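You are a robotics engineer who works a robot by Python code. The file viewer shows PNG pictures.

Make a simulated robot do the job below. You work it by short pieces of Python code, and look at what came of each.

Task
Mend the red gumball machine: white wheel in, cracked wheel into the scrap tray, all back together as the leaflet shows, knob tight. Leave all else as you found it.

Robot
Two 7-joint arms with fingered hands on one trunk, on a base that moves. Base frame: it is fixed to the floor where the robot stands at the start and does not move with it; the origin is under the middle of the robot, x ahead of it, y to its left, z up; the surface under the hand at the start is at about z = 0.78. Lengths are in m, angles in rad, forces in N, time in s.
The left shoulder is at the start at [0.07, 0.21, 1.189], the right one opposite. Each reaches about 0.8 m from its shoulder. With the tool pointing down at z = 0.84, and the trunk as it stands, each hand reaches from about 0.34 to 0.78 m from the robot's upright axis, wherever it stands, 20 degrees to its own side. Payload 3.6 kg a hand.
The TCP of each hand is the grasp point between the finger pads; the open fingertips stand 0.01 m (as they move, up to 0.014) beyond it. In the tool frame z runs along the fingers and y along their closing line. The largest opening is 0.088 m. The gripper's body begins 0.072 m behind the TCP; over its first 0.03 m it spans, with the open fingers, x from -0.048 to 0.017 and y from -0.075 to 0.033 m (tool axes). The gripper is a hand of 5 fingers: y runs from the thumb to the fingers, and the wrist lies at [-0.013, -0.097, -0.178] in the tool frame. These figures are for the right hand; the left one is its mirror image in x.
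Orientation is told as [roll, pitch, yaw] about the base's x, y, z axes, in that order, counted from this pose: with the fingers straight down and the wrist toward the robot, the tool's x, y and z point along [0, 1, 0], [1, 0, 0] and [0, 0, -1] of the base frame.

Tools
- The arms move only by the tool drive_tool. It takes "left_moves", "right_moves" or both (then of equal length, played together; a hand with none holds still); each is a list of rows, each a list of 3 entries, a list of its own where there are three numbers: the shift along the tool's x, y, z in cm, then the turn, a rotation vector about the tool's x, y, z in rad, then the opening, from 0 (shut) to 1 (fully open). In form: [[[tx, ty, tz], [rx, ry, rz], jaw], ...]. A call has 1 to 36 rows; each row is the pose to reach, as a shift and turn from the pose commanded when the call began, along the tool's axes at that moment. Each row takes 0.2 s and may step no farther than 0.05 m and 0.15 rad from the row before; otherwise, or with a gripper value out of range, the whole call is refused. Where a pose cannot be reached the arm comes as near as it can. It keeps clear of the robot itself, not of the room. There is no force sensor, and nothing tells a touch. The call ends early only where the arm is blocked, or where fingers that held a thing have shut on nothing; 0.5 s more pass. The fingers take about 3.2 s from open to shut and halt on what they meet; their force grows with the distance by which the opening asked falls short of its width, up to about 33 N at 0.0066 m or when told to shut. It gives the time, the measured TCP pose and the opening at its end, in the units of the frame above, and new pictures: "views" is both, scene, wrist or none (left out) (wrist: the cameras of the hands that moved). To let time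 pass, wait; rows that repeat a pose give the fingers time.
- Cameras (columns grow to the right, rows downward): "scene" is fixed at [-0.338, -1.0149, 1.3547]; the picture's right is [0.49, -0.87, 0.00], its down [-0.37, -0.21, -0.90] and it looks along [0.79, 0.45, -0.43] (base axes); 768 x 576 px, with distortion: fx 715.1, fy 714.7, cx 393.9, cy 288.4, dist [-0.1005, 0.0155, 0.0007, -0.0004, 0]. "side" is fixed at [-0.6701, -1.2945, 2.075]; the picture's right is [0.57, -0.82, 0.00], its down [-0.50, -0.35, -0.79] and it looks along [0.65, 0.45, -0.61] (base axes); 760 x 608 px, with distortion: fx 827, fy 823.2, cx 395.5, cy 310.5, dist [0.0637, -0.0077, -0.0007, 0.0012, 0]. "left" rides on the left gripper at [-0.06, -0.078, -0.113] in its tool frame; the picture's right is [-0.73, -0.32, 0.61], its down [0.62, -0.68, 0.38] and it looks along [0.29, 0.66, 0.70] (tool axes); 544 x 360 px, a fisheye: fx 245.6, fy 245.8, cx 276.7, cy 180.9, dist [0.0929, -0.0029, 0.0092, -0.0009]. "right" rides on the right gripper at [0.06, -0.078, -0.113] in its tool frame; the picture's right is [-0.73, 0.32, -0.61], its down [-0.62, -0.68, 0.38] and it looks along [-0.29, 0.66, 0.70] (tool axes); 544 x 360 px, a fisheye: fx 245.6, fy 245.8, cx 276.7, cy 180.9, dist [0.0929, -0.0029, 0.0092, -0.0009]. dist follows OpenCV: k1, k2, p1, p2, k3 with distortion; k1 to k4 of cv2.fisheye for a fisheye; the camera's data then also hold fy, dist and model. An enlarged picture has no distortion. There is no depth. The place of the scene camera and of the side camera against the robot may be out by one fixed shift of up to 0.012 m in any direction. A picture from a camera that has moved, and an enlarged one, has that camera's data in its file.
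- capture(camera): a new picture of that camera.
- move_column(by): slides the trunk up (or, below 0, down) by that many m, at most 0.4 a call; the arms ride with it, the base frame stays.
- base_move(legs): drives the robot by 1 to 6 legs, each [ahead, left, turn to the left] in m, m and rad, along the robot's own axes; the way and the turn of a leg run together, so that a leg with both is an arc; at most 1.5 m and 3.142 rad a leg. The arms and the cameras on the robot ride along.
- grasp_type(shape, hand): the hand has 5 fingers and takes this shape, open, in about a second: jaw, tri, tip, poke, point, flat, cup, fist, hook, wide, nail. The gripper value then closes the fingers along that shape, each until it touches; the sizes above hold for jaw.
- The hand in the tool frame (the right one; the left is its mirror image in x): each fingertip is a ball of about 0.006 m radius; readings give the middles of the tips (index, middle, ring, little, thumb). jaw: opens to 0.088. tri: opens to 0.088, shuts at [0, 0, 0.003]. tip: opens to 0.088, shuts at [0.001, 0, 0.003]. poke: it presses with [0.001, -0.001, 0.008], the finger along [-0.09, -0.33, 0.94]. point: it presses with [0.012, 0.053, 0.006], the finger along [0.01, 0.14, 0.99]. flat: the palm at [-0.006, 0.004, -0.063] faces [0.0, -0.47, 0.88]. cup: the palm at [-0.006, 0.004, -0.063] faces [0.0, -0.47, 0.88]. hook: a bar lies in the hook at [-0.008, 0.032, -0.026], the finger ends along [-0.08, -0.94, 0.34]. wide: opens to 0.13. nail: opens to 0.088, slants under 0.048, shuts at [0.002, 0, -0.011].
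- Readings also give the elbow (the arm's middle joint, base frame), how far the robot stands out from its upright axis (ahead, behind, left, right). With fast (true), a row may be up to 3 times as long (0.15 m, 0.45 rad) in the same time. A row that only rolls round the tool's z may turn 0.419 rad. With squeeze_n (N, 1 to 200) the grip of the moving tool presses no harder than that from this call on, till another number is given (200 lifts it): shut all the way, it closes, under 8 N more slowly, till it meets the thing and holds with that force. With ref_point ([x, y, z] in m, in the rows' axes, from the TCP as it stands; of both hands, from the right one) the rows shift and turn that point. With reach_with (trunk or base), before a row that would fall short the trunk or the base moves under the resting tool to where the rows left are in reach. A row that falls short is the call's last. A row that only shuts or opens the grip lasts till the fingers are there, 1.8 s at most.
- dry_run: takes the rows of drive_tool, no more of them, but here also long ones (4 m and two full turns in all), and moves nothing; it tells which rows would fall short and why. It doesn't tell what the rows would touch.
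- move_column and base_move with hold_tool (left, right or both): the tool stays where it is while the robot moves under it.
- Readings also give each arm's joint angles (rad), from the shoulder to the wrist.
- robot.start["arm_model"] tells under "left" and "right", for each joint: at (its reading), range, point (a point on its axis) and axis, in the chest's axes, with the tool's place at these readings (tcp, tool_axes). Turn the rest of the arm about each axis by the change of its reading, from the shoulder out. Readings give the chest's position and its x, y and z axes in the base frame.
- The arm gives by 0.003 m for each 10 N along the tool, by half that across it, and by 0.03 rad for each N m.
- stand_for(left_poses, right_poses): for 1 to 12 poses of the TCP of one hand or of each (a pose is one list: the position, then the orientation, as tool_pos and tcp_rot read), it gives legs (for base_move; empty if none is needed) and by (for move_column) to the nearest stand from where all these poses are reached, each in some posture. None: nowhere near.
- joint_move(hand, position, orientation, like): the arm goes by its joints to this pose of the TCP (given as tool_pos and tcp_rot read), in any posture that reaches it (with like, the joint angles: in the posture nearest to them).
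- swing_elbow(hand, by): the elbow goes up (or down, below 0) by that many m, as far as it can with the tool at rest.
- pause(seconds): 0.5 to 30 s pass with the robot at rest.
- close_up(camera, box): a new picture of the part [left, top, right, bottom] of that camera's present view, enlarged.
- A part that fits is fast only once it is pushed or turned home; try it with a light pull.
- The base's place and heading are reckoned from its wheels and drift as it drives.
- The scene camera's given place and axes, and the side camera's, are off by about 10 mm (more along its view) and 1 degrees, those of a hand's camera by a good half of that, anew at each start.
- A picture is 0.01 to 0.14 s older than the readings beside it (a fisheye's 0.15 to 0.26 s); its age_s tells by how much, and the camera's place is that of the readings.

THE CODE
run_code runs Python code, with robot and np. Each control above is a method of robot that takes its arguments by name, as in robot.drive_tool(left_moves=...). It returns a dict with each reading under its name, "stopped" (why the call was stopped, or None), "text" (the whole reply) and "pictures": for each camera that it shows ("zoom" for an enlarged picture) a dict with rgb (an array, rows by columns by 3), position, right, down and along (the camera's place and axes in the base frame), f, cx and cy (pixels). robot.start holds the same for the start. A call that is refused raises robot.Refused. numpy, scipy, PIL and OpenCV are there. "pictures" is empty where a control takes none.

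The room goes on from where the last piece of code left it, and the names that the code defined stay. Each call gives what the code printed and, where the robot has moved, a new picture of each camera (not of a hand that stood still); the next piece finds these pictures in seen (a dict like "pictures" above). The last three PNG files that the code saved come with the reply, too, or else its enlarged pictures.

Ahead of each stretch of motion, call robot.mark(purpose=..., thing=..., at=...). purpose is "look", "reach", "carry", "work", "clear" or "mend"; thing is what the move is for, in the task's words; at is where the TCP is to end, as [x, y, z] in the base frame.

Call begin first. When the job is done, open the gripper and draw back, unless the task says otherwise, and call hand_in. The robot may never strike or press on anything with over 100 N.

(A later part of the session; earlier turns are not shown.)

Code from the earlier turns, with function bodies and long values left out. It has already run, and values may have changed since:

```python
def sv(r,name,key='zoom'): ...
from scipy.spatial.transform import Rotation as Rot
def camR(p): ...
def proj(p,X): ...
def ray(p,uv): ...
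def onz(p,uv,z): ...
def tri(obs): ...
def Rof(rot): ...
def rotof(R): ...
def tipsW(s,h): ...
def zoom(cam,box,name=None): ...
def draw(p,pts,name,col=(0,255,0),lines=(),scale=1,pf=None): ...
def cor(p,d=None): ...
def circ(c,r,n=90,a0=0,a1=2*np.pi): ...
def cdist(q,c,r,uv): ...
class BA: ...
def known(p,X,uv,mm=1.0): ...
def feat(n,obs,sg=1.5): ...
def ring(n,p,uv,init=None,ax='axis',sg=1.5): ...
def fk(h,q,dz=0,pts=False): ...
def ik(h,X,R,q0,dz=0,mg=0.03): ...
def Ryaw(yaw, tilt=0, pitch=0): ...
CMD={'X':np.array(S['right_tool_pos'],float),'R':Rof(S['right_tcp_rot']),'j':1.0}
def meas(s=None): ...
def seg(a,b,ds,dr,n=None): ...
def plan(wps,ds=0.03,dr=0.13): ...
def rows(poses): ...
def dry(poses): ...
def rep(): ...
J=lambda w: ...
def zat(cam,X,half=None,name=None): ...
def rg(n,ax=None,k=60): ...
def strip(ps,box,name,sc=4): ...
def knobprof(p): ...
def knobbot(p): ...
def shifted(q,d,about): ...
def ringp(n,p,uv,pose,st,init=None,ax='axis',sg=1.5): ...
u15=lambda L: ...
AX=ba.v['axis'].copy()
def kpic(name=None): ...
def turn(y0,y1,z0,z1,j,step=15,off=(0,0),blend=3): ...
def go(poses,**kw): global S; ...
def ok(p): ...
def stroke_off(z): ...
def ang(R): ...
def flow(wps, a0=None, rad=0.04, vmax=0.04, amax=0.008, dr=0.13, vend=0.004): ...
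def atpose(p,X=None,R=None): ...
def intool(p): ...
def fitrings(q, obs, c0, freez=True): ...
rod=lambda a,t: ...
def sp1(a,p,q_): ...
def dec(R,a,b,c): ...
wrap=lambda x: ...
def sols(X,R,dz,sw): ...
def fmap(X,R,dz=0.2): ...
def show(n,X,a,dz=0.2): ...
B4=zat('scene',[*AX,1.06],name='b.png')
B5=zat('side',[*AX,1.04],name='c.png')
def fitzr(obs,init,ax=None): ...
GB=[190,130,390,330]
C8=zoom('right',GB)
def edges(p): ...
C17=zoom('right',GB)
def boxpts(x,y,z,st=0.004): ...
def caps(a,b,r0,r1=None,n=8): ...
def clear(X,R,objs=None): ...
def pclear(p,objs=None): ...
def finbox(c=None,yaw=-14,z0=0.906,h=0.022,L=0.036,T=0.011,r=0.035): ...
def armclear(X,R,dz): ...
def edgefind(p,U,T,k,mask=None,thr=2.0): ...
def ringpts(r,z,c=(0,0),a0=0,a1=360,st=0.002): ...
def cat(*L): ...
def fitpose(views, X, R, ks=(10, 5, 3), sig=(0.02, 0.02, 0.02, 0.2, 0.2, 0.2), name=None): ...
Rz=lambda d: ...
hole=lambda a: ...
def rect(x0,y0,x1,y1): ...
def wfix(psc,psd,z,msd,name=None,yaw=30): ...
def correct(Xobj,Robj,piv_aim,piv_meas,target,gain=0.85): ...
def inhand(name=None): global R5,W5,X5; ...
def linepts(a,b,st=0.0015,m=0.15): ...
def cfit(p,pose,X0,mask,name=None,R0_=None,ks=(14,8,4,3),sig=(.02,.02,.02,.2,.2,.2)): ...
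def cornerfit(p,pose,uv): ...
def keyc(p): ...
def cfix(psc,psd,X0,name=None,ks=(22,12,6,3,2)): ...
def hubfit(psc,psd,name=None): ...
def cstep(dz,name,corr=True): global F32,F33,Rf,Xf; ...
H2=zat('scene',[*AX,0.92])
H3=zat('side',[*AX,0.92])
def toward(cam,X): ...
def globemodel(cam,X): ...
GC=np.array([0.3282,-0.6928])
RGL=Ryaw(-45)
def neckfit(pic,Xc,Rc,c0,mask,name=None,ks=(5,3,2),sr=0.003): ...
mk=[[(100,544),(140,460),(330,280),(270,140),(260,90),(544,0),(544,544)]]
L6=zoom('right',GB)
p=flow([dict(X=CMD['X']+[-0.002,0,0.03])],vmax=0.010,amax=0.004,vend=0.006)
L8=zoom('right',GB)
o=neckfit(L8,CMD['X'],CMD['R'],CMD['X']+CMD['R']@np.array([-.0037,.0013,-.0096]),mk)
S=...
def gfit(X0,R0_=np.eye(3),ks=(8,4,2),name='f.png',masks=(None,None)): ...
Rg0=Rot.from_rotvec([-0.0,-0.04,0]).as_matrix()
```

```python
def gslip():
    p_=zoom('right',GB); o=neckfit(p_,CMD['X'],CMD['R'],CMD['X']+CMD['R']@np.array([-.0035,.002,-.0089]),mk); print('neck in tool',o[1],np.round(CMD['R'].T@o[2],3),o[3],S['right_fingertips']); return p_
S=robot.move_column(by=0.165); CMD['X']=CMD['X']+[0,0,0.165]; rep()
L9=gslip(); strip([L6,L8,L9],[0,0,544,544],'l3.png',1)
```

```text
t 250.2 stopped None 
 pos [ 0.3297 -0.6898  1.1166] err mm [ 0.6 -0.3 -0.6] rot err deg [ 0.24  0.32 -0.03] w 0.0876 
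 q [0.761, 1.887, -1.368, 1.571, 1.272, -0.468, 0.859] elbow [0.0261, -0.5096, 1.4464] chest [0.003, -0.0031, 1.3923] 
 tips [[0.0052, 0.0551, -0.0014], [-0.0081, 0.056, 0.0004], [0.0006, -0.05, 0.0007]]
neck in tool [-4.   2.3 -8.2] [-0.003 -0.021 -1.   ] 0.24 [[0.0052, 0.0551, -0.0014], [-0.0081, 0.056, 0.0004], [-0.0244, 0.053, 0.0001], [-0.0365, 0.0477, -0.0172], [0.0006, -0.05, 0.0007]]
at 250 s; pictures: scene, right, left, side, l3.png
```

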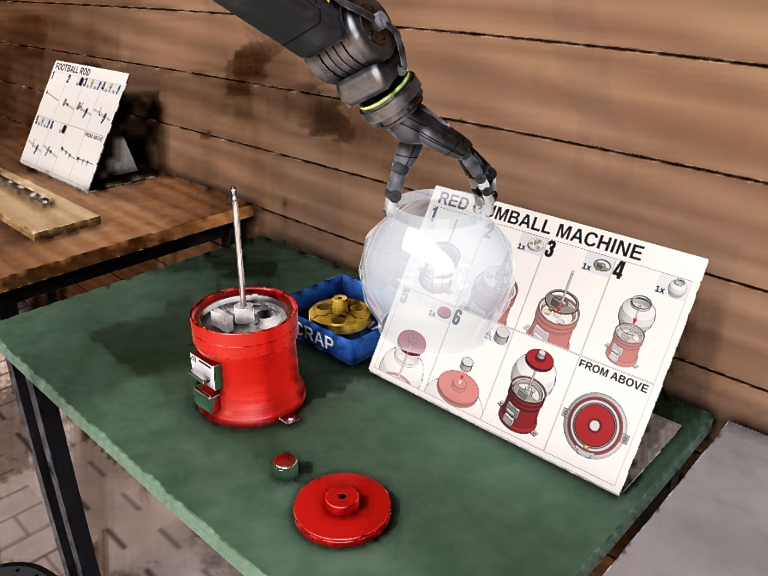

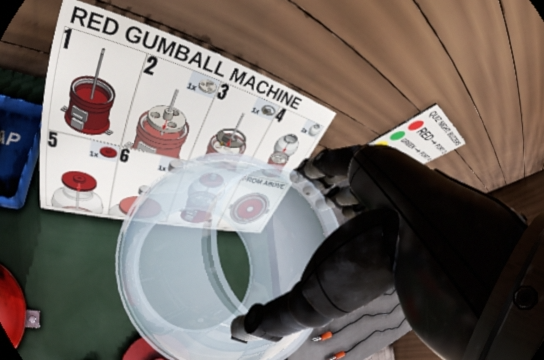

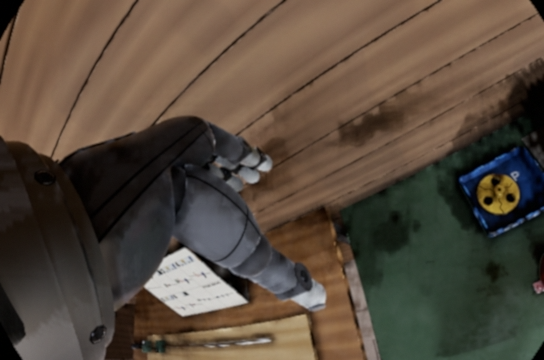

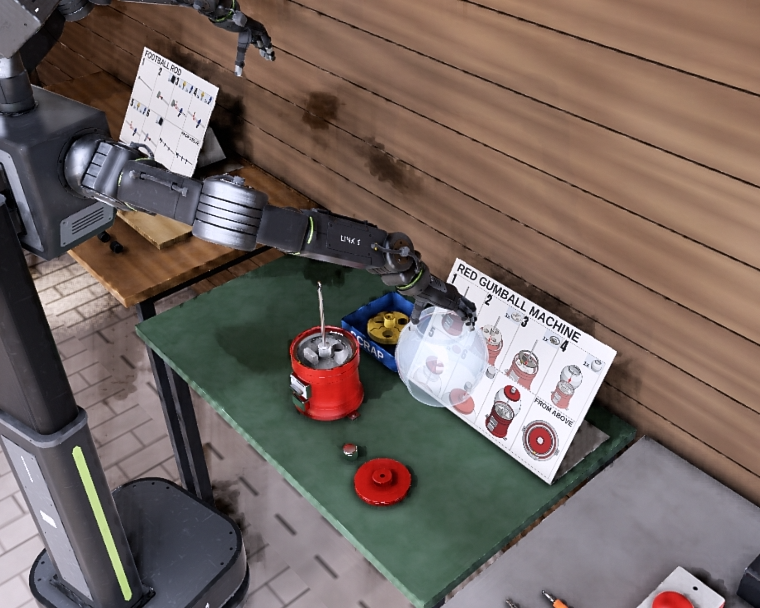

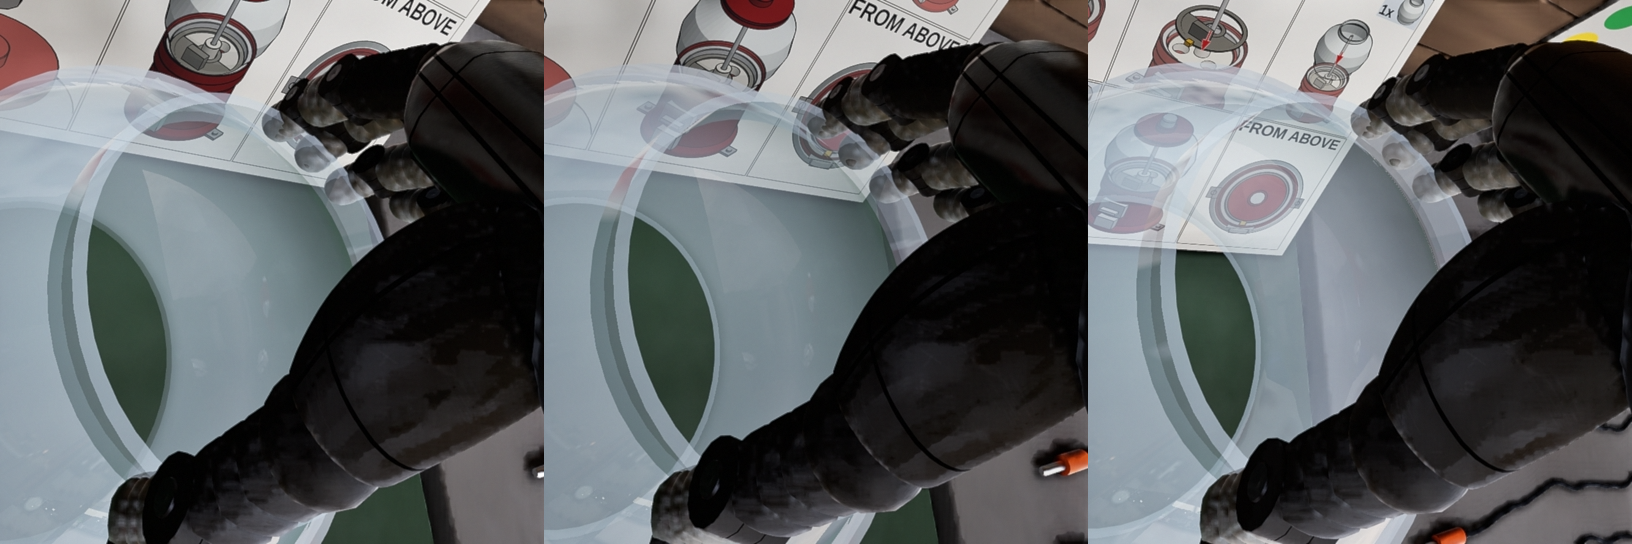

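```python
print(S['text'].split('right joints allow')[1].split('\n')[0])
ut=RGL.T@np.array([-0.007,0.017,1.]); nt=np.array([-0.0037,0.0021,-0.0087])
for yw in (0,-15):
    a_=(yw,0.4,-1.0); Rt=Ryaw(*a_); print(np.round(Rt@ut,4))
    XT=np.array([*AX,1.066])-Rt@nt; print(XT)
    p=flow([dict(X=[0.328,-0.62,1.275],a=(-38,0,0),r=0.07),dict(X=[XT[0],XT[1],1.275],a=a_,r=0.035),dict(X=[XT[0],XT[1],XT[2]+0.025],v=0.018)],a0=(-45,0,0),vmax=0.022,amax=0.005)
    print(len(p),ok(p))
for i in (8,12,16,20,26,len(p)-1):
    print(i,np.round(p[i][0],3),[(sw,np.round(s[0],2).tolist()) for sw in (100,120,135) for s in sols(p[i][0],p[i][1],0.203,sw) if s[0][5]<0 and s[0][1]>1.57])
```

```text
Traceback (most recent call last):
  File "code112", line 1, in <module>
    print(S['text'].split('right joints allow')[1].split('\n')[0])
          ~~~~~~~~~~~~~~~~~~~~~~~~~~~~~~~~~~~~~^^^
IndexError: list index out of range
at 250 s; pictures: none, as the robot has not moved
```

```python
ut=RGL.T@np.array([-0.007,0.017,1.]); nt=np.array([-0.0037,0.0021,-0.0087])
for yw in (-15,0):
    a_=(yw,0.4,-1.0); Rt=Ryaw(*a_); print(np.round(Rt@ut,4))
    XT=np.array([*AX,1.066])-Rt@nt; print(XT)
    p=flow([dict(X=[0.328,-0.62,1.275],a=(-38,0,0),r=0.07),dict(X=[XT[0],XT[1],1.275],a=a_,r=0.035),dict(X=[XT[0],XT[1],XT[2]+0.025],v=0.018)],a0=(-45,0,0),vmax=0.022,amax=0.005)
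    print(len(p),ok(p))
for i in (8,12,16,20,26,len(p)-1):
    print(i,np.round(p[i][0],3),[(sw,np.round(s[0],2).tolist()) for sw in (100,120,135) for s in sols(p[i][0],p[i][1],0.203,sw) if s[0][5]<0 and s[0][1]>1.57])
```

```text
[ 0.0005 -0.      1.0002]
[ 0.3277 -0.401   1.0574]
30 True
[0.0005 0.0001 1.0002]
[ 0.3266 -0.4015  1.0574]
30 True
8 [ 0.328 -0.607  1.261] [(100, [1.14, 2.09, -1.21, 1.91, 1.42, -0.93, 0.6]), (120, [0.68, 2.21, -1.03, 1.91, 1.59, -0.64, 0.62]), (135, [0.41, 2.32, -0.98, 1.91, 1.78, -0.42, 0.57])]
12 [ 0.327 -0.523  1.275] [(100, [1.13, 2.16, -1.13, 2.14, 1.52, -0.92, 0.51]), (120, [0.7, 2.31, -0.98, 2.14, 1.68, -0.6, 0.49]), (135, [0.45, 2.44, -0.93, 2.14, 1.9, -0.38, 0.38])]
16 [ 0.327 -0.437  1.275] [(100, [1.12, 2.16, -1.07, 2.34, 1.58, -0.89, 0.44]), (120, [0.7, 2.34, -0.89, 2.34, 1.74, -0.57, 0.39]), (135, [0.46, 2.49, -0.85, 2.34, 1.97, -0.33, 0.23])]
20 [ 0.327 -0.401  1.221] [(100, [1.22, 2.09, -1.31, 2.44, 1.37, -0.83, 0.49]), (120, [0.69, 2.22, -1.0, 2.44, 1.39, -0.51, 0.59]), (135, [0.39, 2.36, -0.88, 2.44, 1.34, -0.26, 0.73])]
26 [ 0.327 -0.401  1.116] [(100, [1.58, 2.0, -1.98, 2.37, 0.93, -0.74, 0.6]), (120, [0.78, 1.96, -1.39, 2.37, 0.73, -0.49, 0.99]), (135, [0.25, 2.05, -1.02, 2.37, 0.34, -0.36, 1.51])]
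29 [ 0.327 -0.401  1.082] [(100, [1.72, 1.99, -2.21, 2.32, 0.81, -0.7, 0.62]), (120, [0.87, 1.88, -1.56, 2.32, 0.57, -0.49, 1.07]), (135, [0.2, 1.95, -1.04, 2.32, 0.18, -0.4, 1.61])]
at 250 s; pictures: scene, side
```

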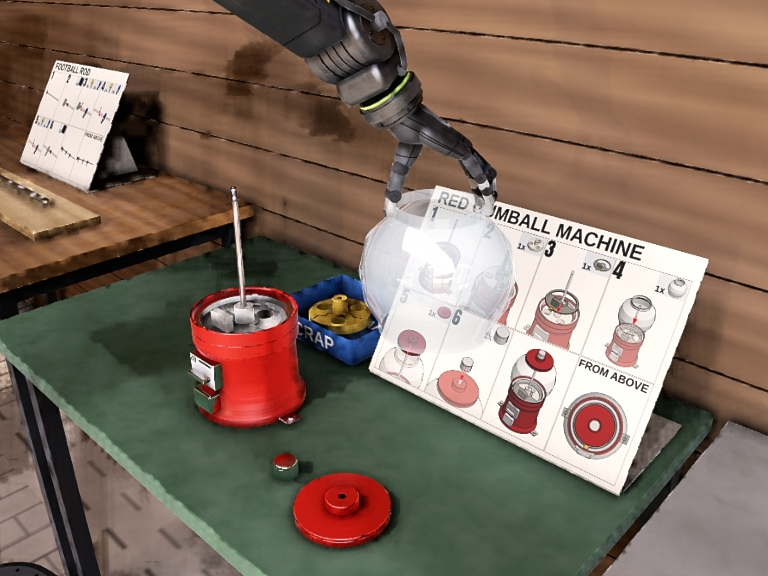

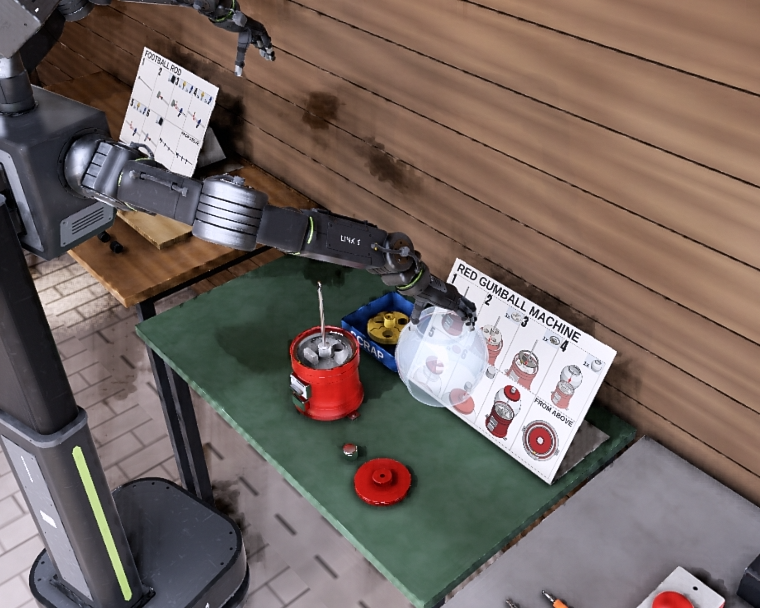

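```python
go(p,squeeze_n=24)
L10=gslip()
Xg,Rg=gfit(np.array([*AX,0.941]),np.eye(3),ks=(8,5,3,2))
```

```text
["right joints allow a turn about the tool's z of: [0.873, -0.175]"]
t 257.2 stopped None 
 pos [ 0.3268 -0.401   1.0808] err mm [ 0.2  0.5 -1.6] rot err deg [-0.06  0.2  -0.01] w 0.0883 
 q [0.939, 1.885, -1.616, 2.332, 0.564, -0.518, 1.058] elbow [0.0148, -0.5096, 1.4289] chest [0.0035, -0.0033, 1.3927] 
 tips [[0.0052, 0.0532, -0.0011], [-0.0092, 0.054, 0.0013], [0.0013, -0.052, 0.0002]]
neck in tool [-3.6  1.1 -8.3] [-0.012 -0.018 -1.   ] 0.22 [[0.0052, 0.0532, -0.0011], [-0.0092, 0.054, 0.0013], [-0.0227, 0.0509, -0.0003], [-0.0365, 0.0477, -0.0172], [0.0013, -0.052, 0.0002]]
foot [ 0.329  -0.3997  0.937 ] axis [ 0.0002 -0.0278  0.9996] neck [ 0.3291 -0.4039  1.0869] 0.25
at 257 s; pictures: scene, right, side, f.png
```

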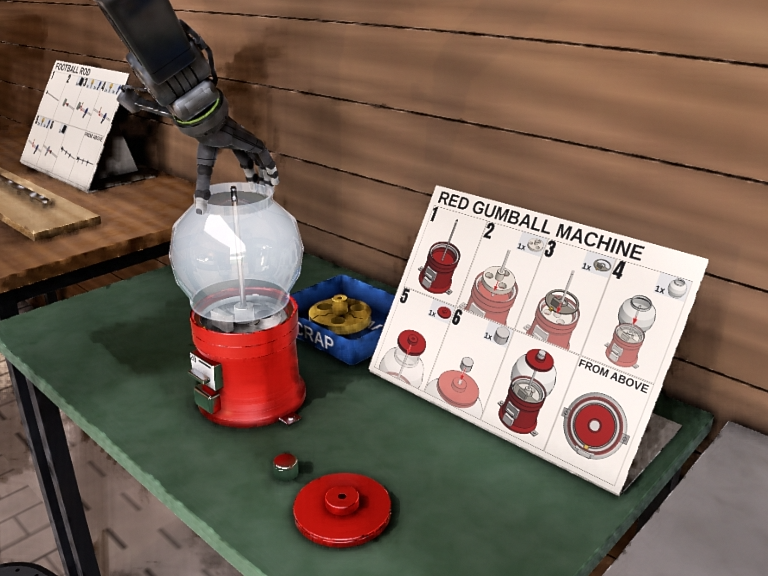

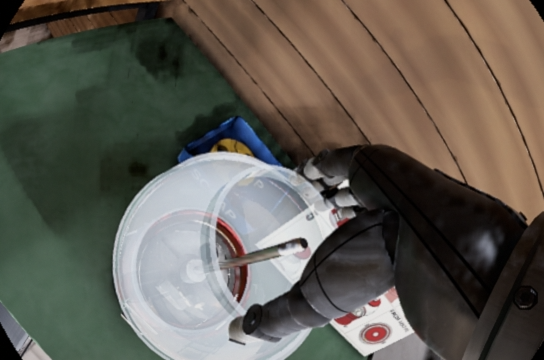

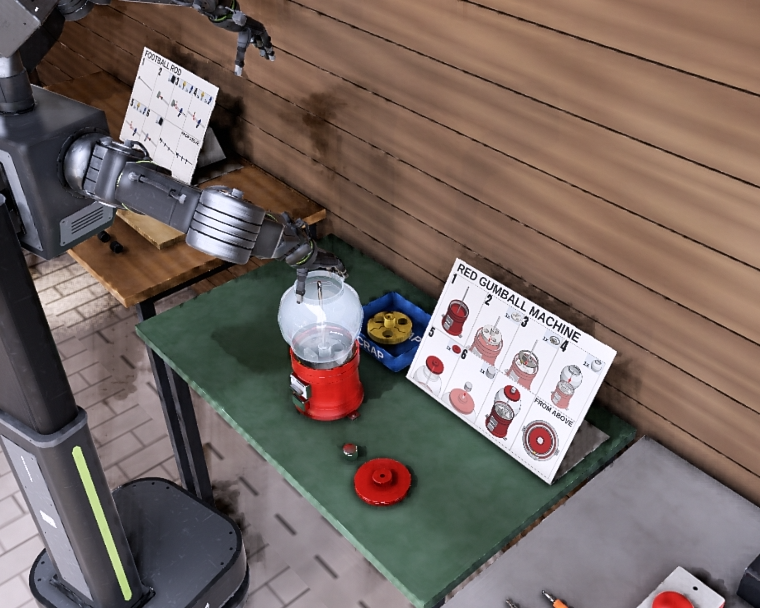

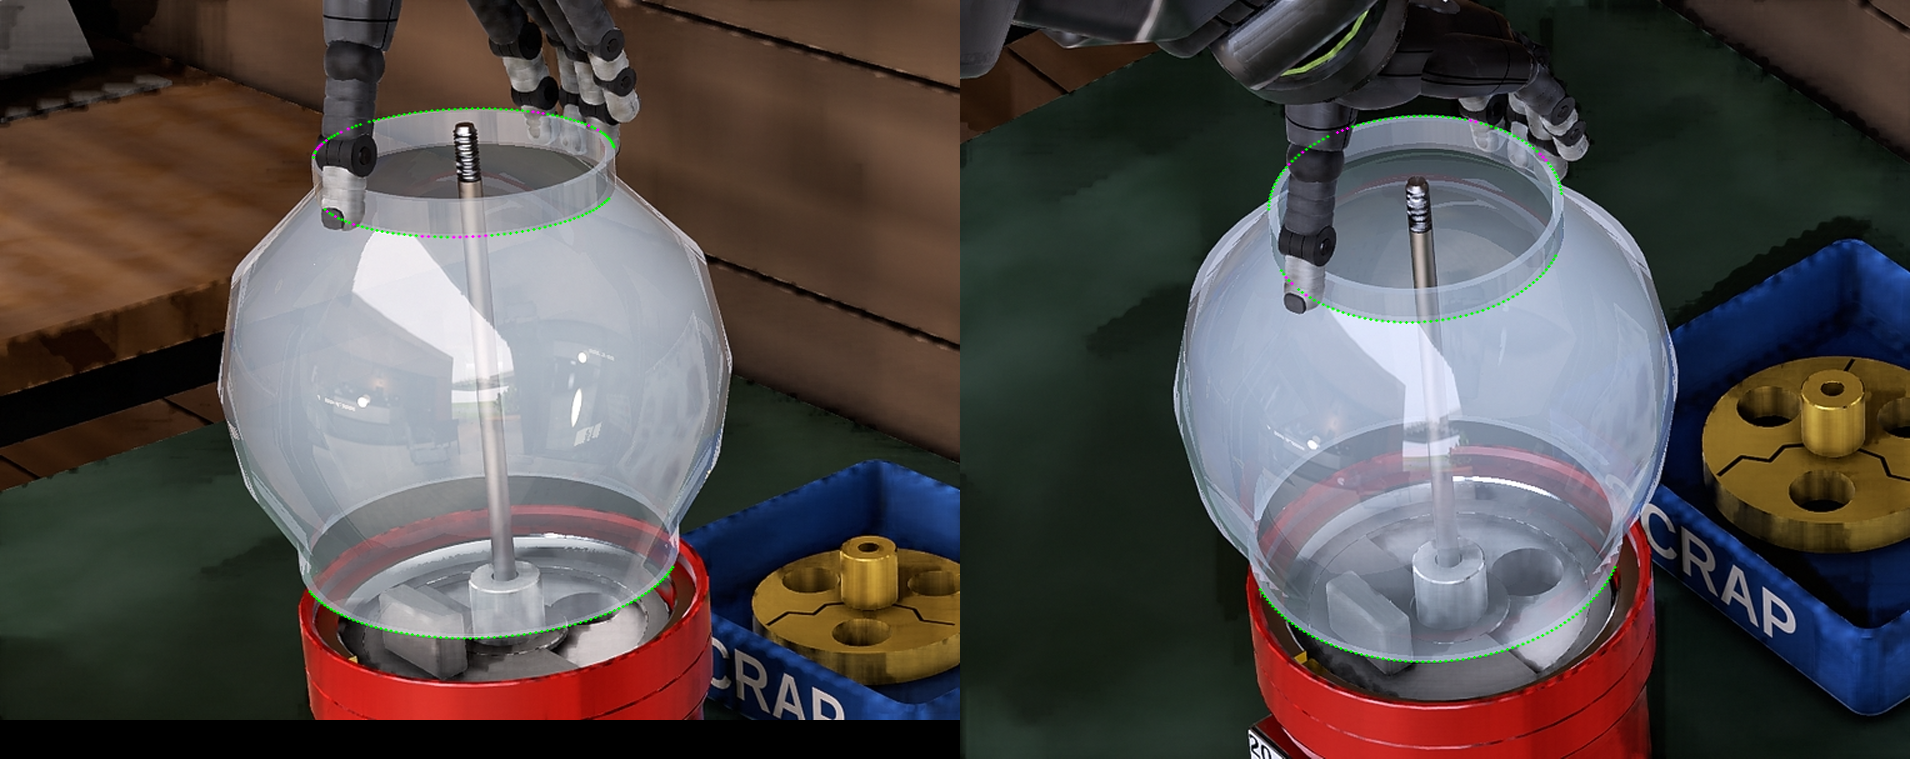

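```python
for nm in ('B4','C7','B5','Z2'):
    q=globals()[nm]; print(nm,q.get('cam'),np.asarray(q['rgb']).shape,q['f'],np.round(proj(cor(q),[[*AX,1.066],[*AX,0.92]]),0).tolist())
def neckm(cam):
    t=toward(cam,AX); return cat(ringpts(0.0497,0.0,a0=t+90,a1=t+270),ringpts(0.0497,-0.012,a0=t-70,a1=t+70))
print(fitpose([(cor(B4),neckm('scene'),None,1),(cor(B5),neckm('side'),None,1)],[*AX,1.066],np.eye(3),ks=(6,3,2),sig=(.02,.02,.02,.001,.001,.001),name='f1.png')[::2])
def rimm(cam,r=0.073):
    t=toward(cam,AX); return cat(ringpts(r,0.0,a0=t+95,a1=t+265),ringpts(0.0697,0,a0=t-60,a1=t+60))
print(fitpose([(cor(H2),rimm('scene'),None,1),(cor(H3),rimm('side'),None,1)],[*AX,0.9229],np.eye(3),ks=(6,3,2),sig=(.02,.02,.02,.001,.001,.001),name='f2.png')[::2])
```

```text
B4 scene (576, 768, 3) 4203.3 [[384.0, 262.0], [437.0, 859.0]]
C7 scene (576, 768, 3) 3580.4 [[390.0, 343.0], [435.0, 852.0]]
B5 side (607, 760, 3) 4896.2 [[373.0, 242.0], [401.0, 565.0]]
Z2 scene (576, 768, 3) 4225.8 [[334.0, -359.0], [387.0, 241.0]]
(array([ 0.3282, -0.4056,  1.0659]), 0.26)
(array([ 0.3281, -0.4056,  0.9224]), 0.28)
at 257 s; pictures: f1.png, f2.png
```

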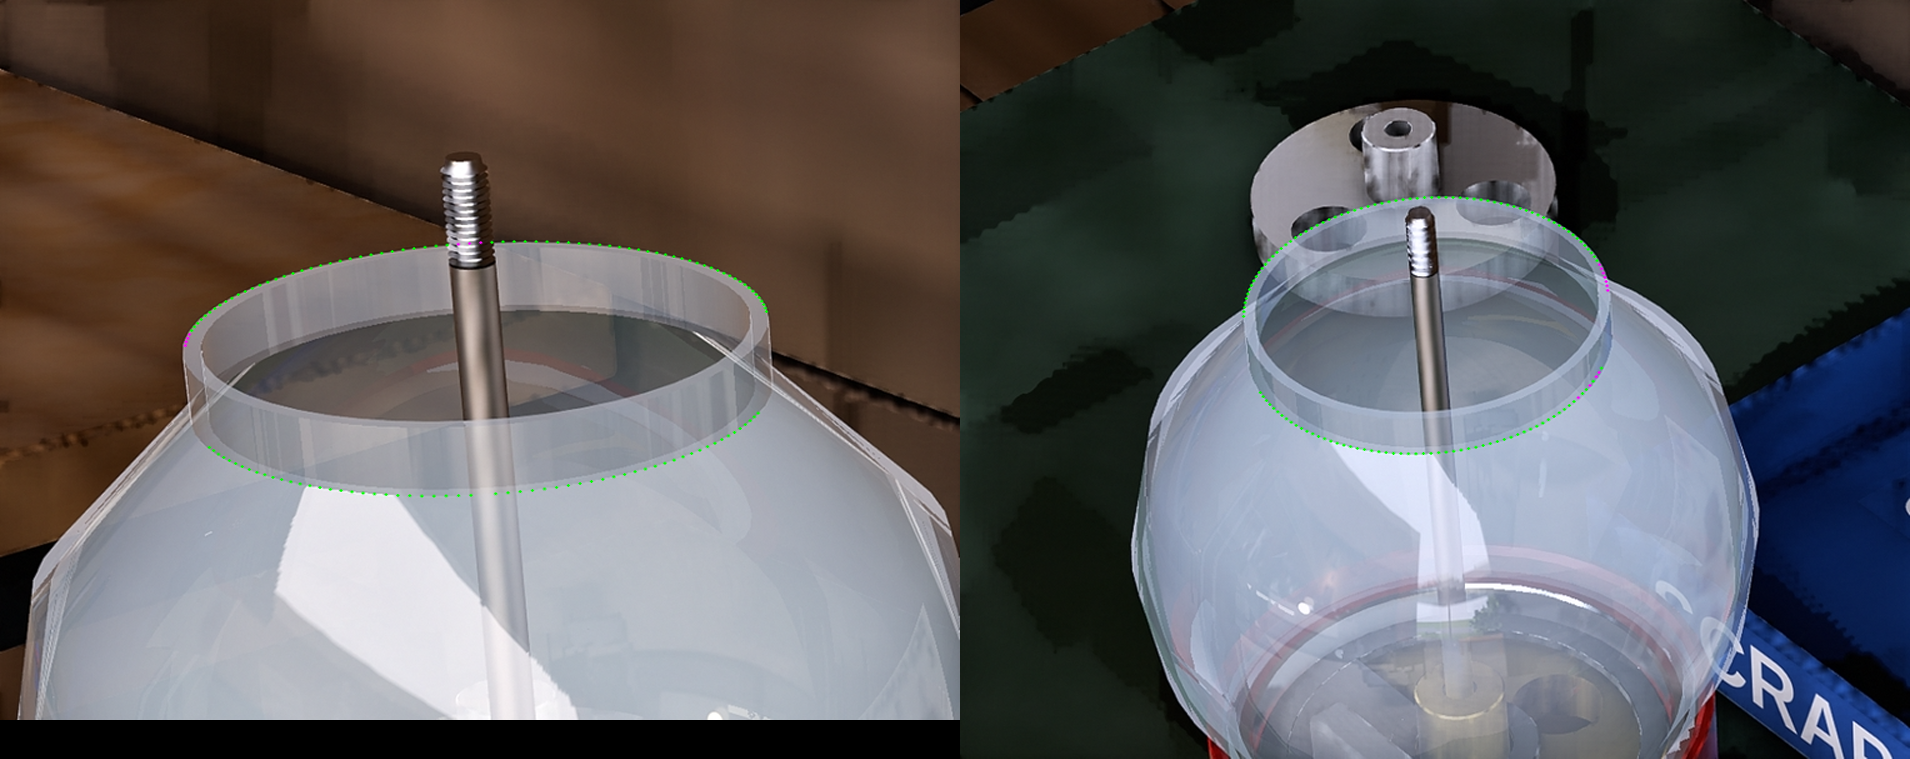

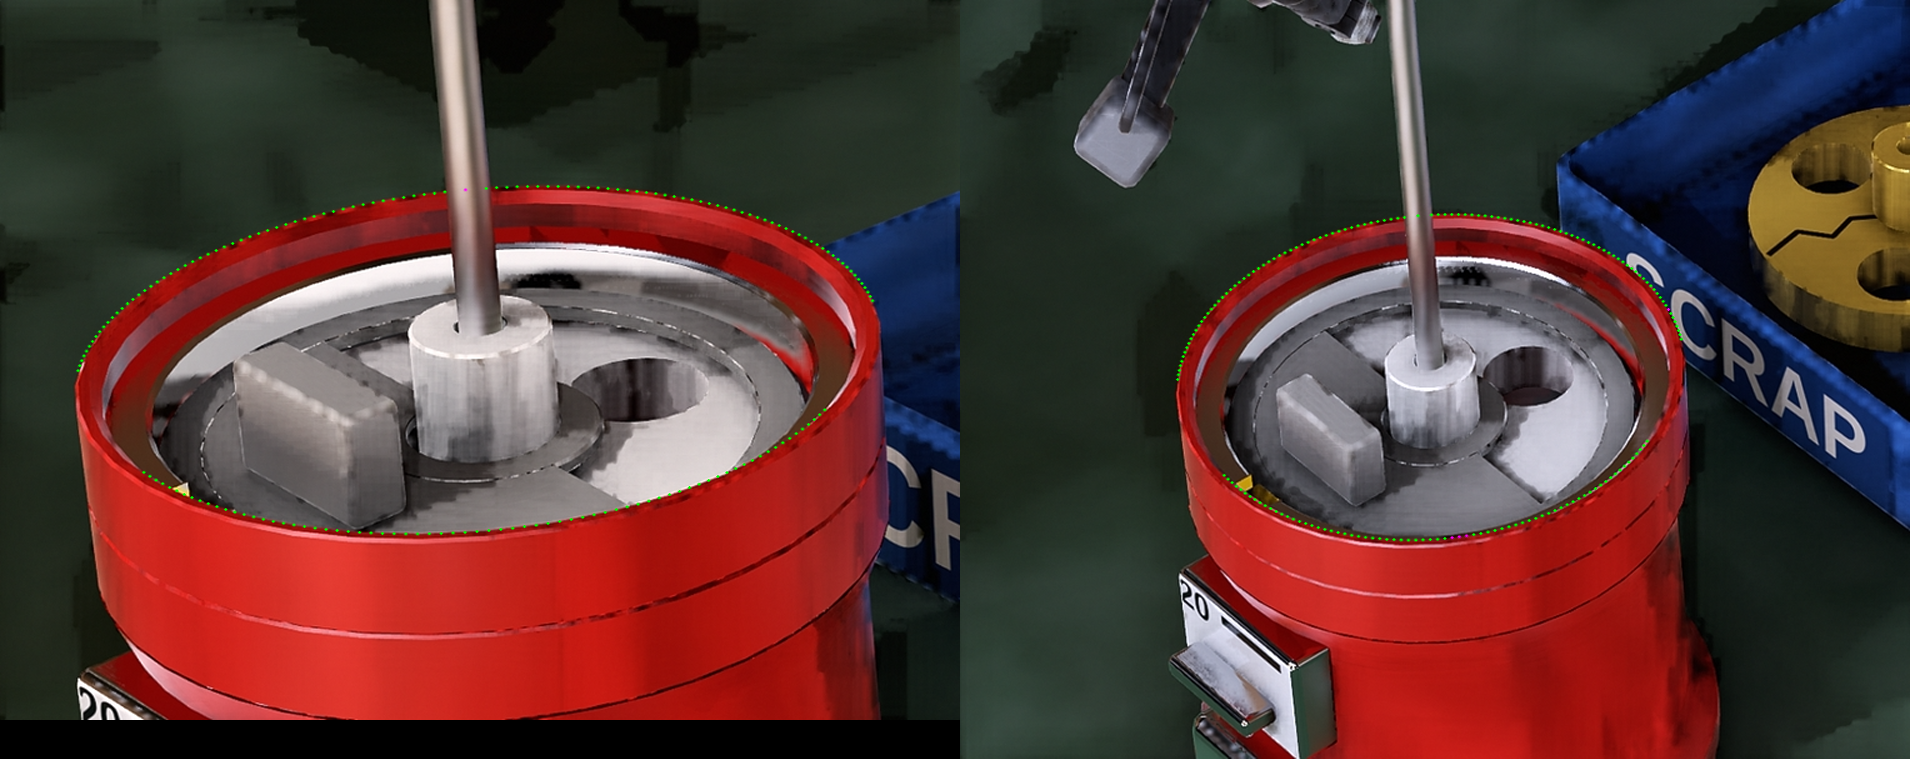

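```python
AXM=np.array([0.3282,-0.4056])
Xn,Rn=correct(Xg,Rg,Xg,Xg,[*AXM,0.9262],gain=0.85); print(Xn-CMD['X'],ang(Rn))
go(plan([dict(X=Xn,R=Rn,n=4)]),squeeze_n=24)
Xg,Rg=gfit(np.array([*AXM,0.9262]),np.eye(3),ks=(4,3,2))
N1=zat('scene',[*AX,0.925],name='n1.png'); N2=zat('side',[*AX,0.925],name='n2.png')
```

```text
[-0.0008 -0.0025 -0.0108] [-0.     -0.9549 -0.992 ]
["right joints allow a turn about the tool's z of: [0.873, -0.175]"]
t 258.6 stopped None 
 pos [ 0.326  -0.4025  1.0711] err mm [ 0.2  1.4 -0.5] rot err deg [ 0.21  0.04 -0.1 ] w 0.0886 
 q [0.949, 1.868, -1.653, 2.321, 0.496, -0.529, 1.1] elbow [0.0174, -0.5106, 1.4317] chest [0.0035, -0.0033, 1.3927] 
 tips [[0.0052, 0.0532, -0.0011], [-0.0083, 0.0544, 0.0006], [0.0013, -0.052, 0.0002]]
foot [ 0.3282 -0.4029  0.9285] axis [-0.0032 -0.024   0.9997] neck [ 0.3277 -0.4065  1.0784] 0.23
at 259 s; pictures: scene, right, side, f.png, n1.png, n2.png
```

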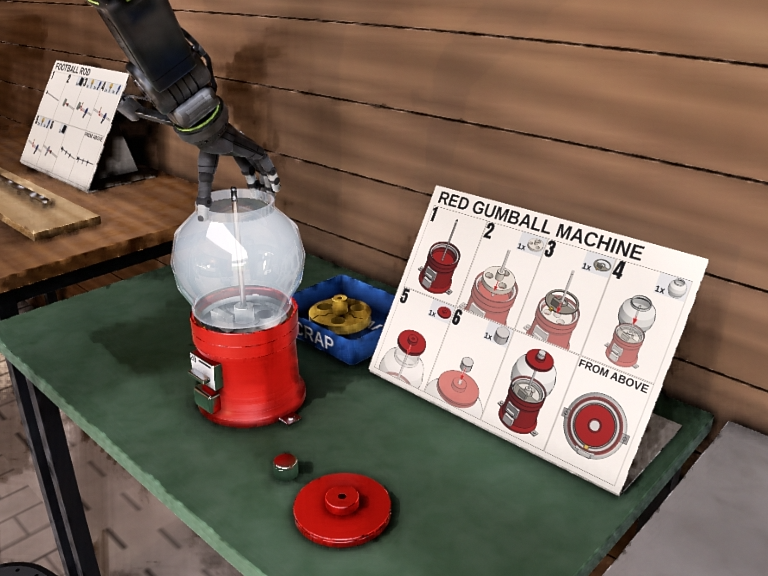

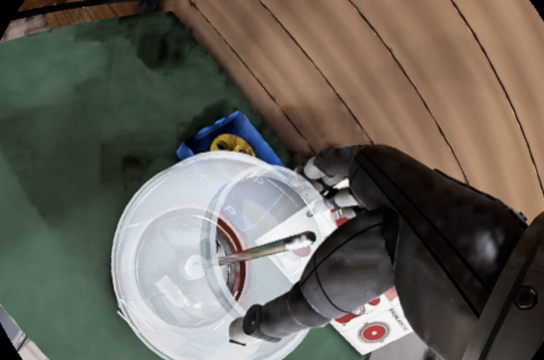

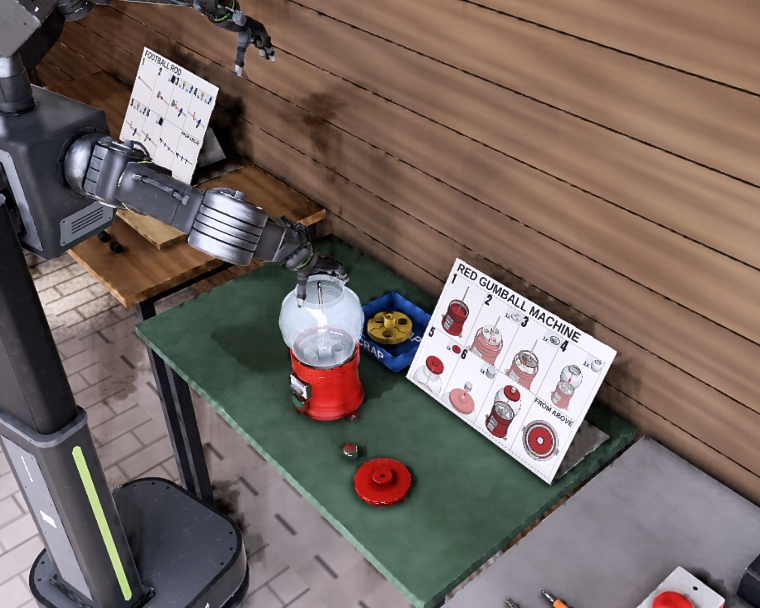

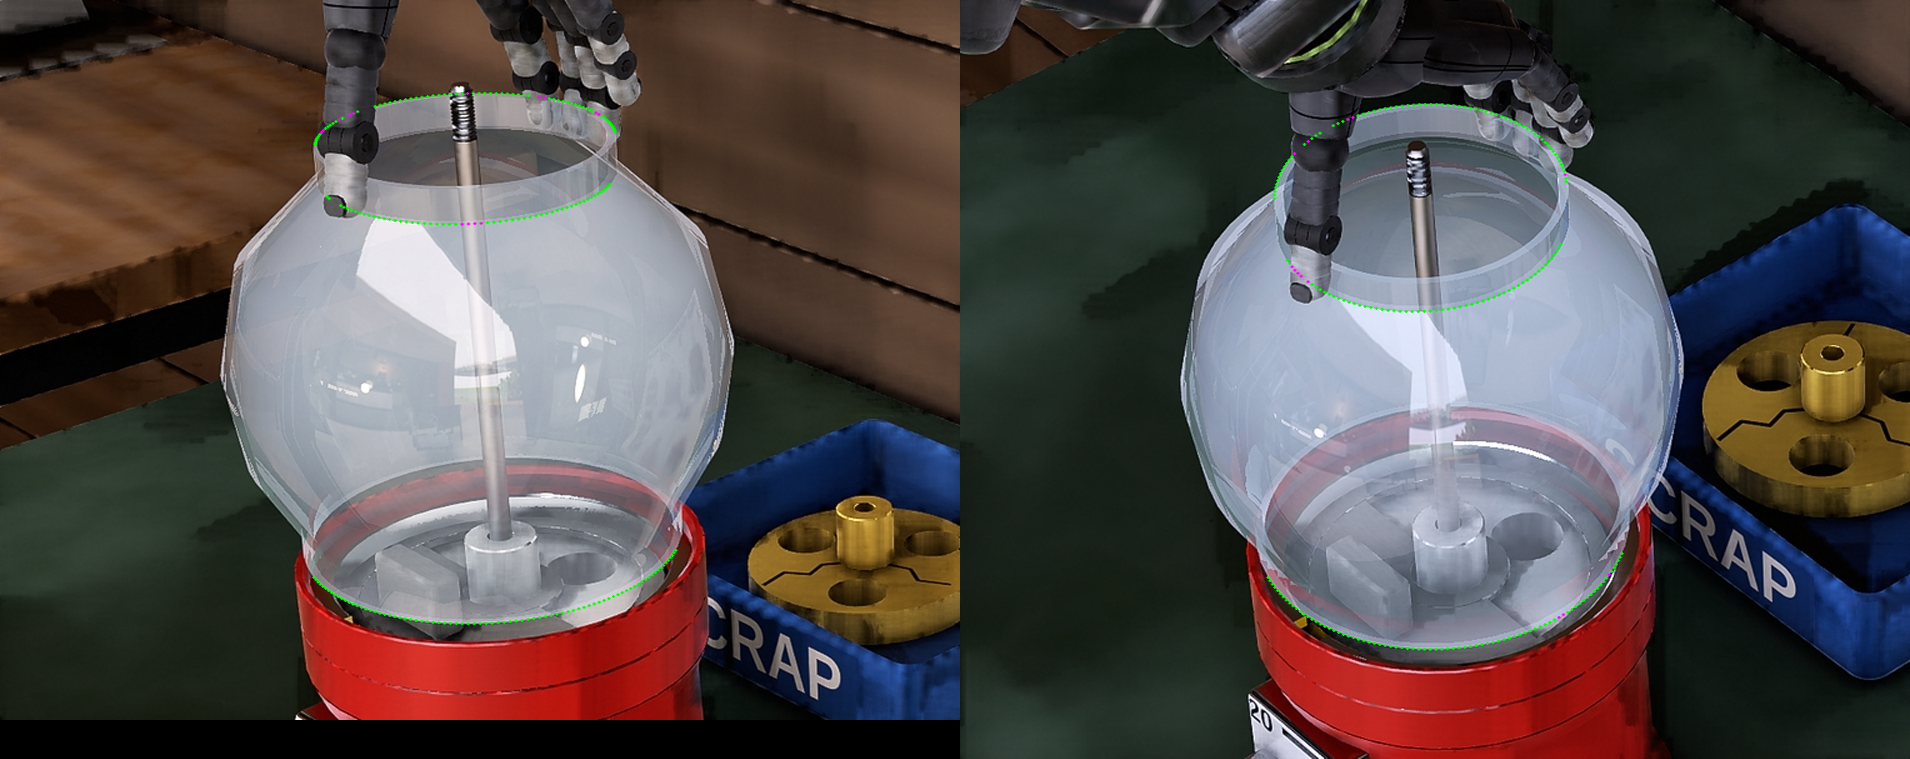

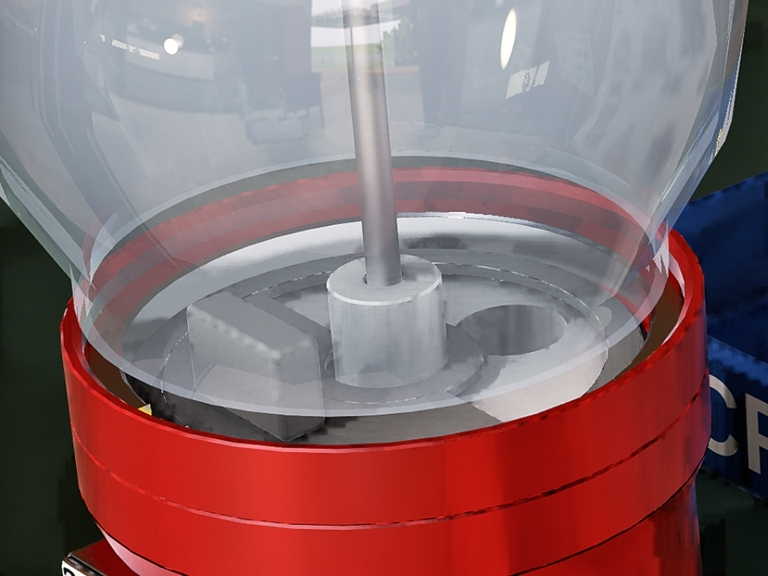

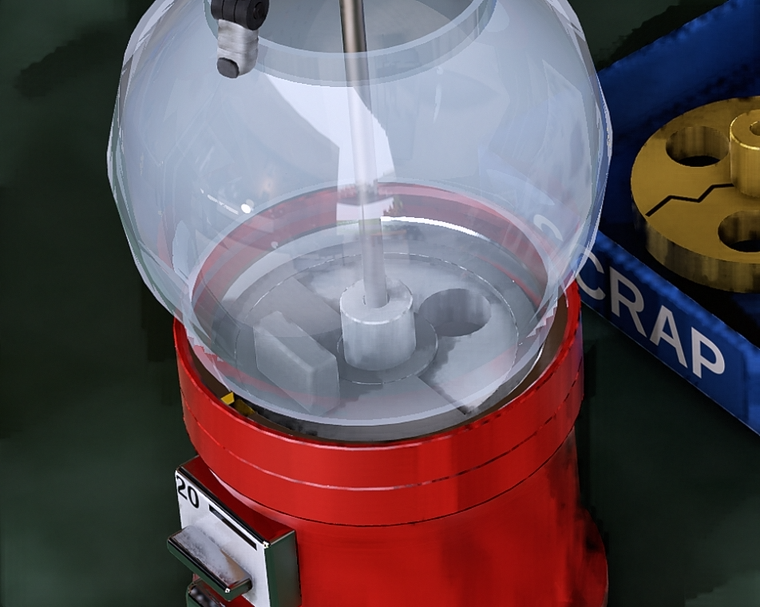

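```python
X1=CMD['X']+[0,-0.0026,-0.002]
go(plan([dict(X=X1,n=2),dict(X=X1+[0,0,-0.0075],n=4)]),squeeze_n=24)
L11=gslip()
def nfit(z,name='f.png',ks=(6,3,2)):
    a=zat('scene',[*AX,1.06]); b=zat('side',[*AX,1.04])
    X_,R_,e=fitpose([(cor(a),neckm('scene'),None,1),(cor(b),neckm('side'),None,1)],[*AXM,z],np.eye(3),ks=ks,sig=(.02,.02,.02,.05,.05,.001),name=name); print('neck',np.round(X_,4),np.round(R_[:,2],4),e); return X_,R_
nfit(1.069,ks=(12,6,3,2))
N1=zat('scene',[*AX,0.925],name='n1.png'); N2=zat('side',[*AX,0.925],name='n2.png')
```

```text
["right joints allow a turn about the tool's z of: [0.873, -0.175]"]
t 260.0 stopped None 
 pos [ 0.3266 -0.4056  1.0633] err mm [0.8 0.9 1.2] rot err deg [ 0.21  0.04 -0.1 ] w 0.0886 
 q [0.953, 1.85, -1.681, 2.297, 0.456, -0.515, 1.126] elbow [0.0192, -0.5125, 1.4247] chest [0.0036, -0.0034, 1.3927] 
 tips [[0.0052, 0.0532, -0.0011], [-0.0083, 0.0544, 0.0006], [0.0013, -0.052, 0.0002]]
neck in tool [-3.7  0.8 -8.4] [-0.03  -0.021 -0.999] 0.18 [[0.0052, 0.0532, -0.0011], [-0.0083, 0.0544, 0.0006], [-0.0227, 0.0509, -0.0003], [-0.0365, 0.0477, -0.0172], [0.0013, -0.052, 0.0002]]
neck [ 0.3286 -0.4086  1.0694] [-0.0054 -0.0232  0.9997] 0.53
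at 260 s; pictures: scene, right, side, f.png, n1.png, n2.png
```

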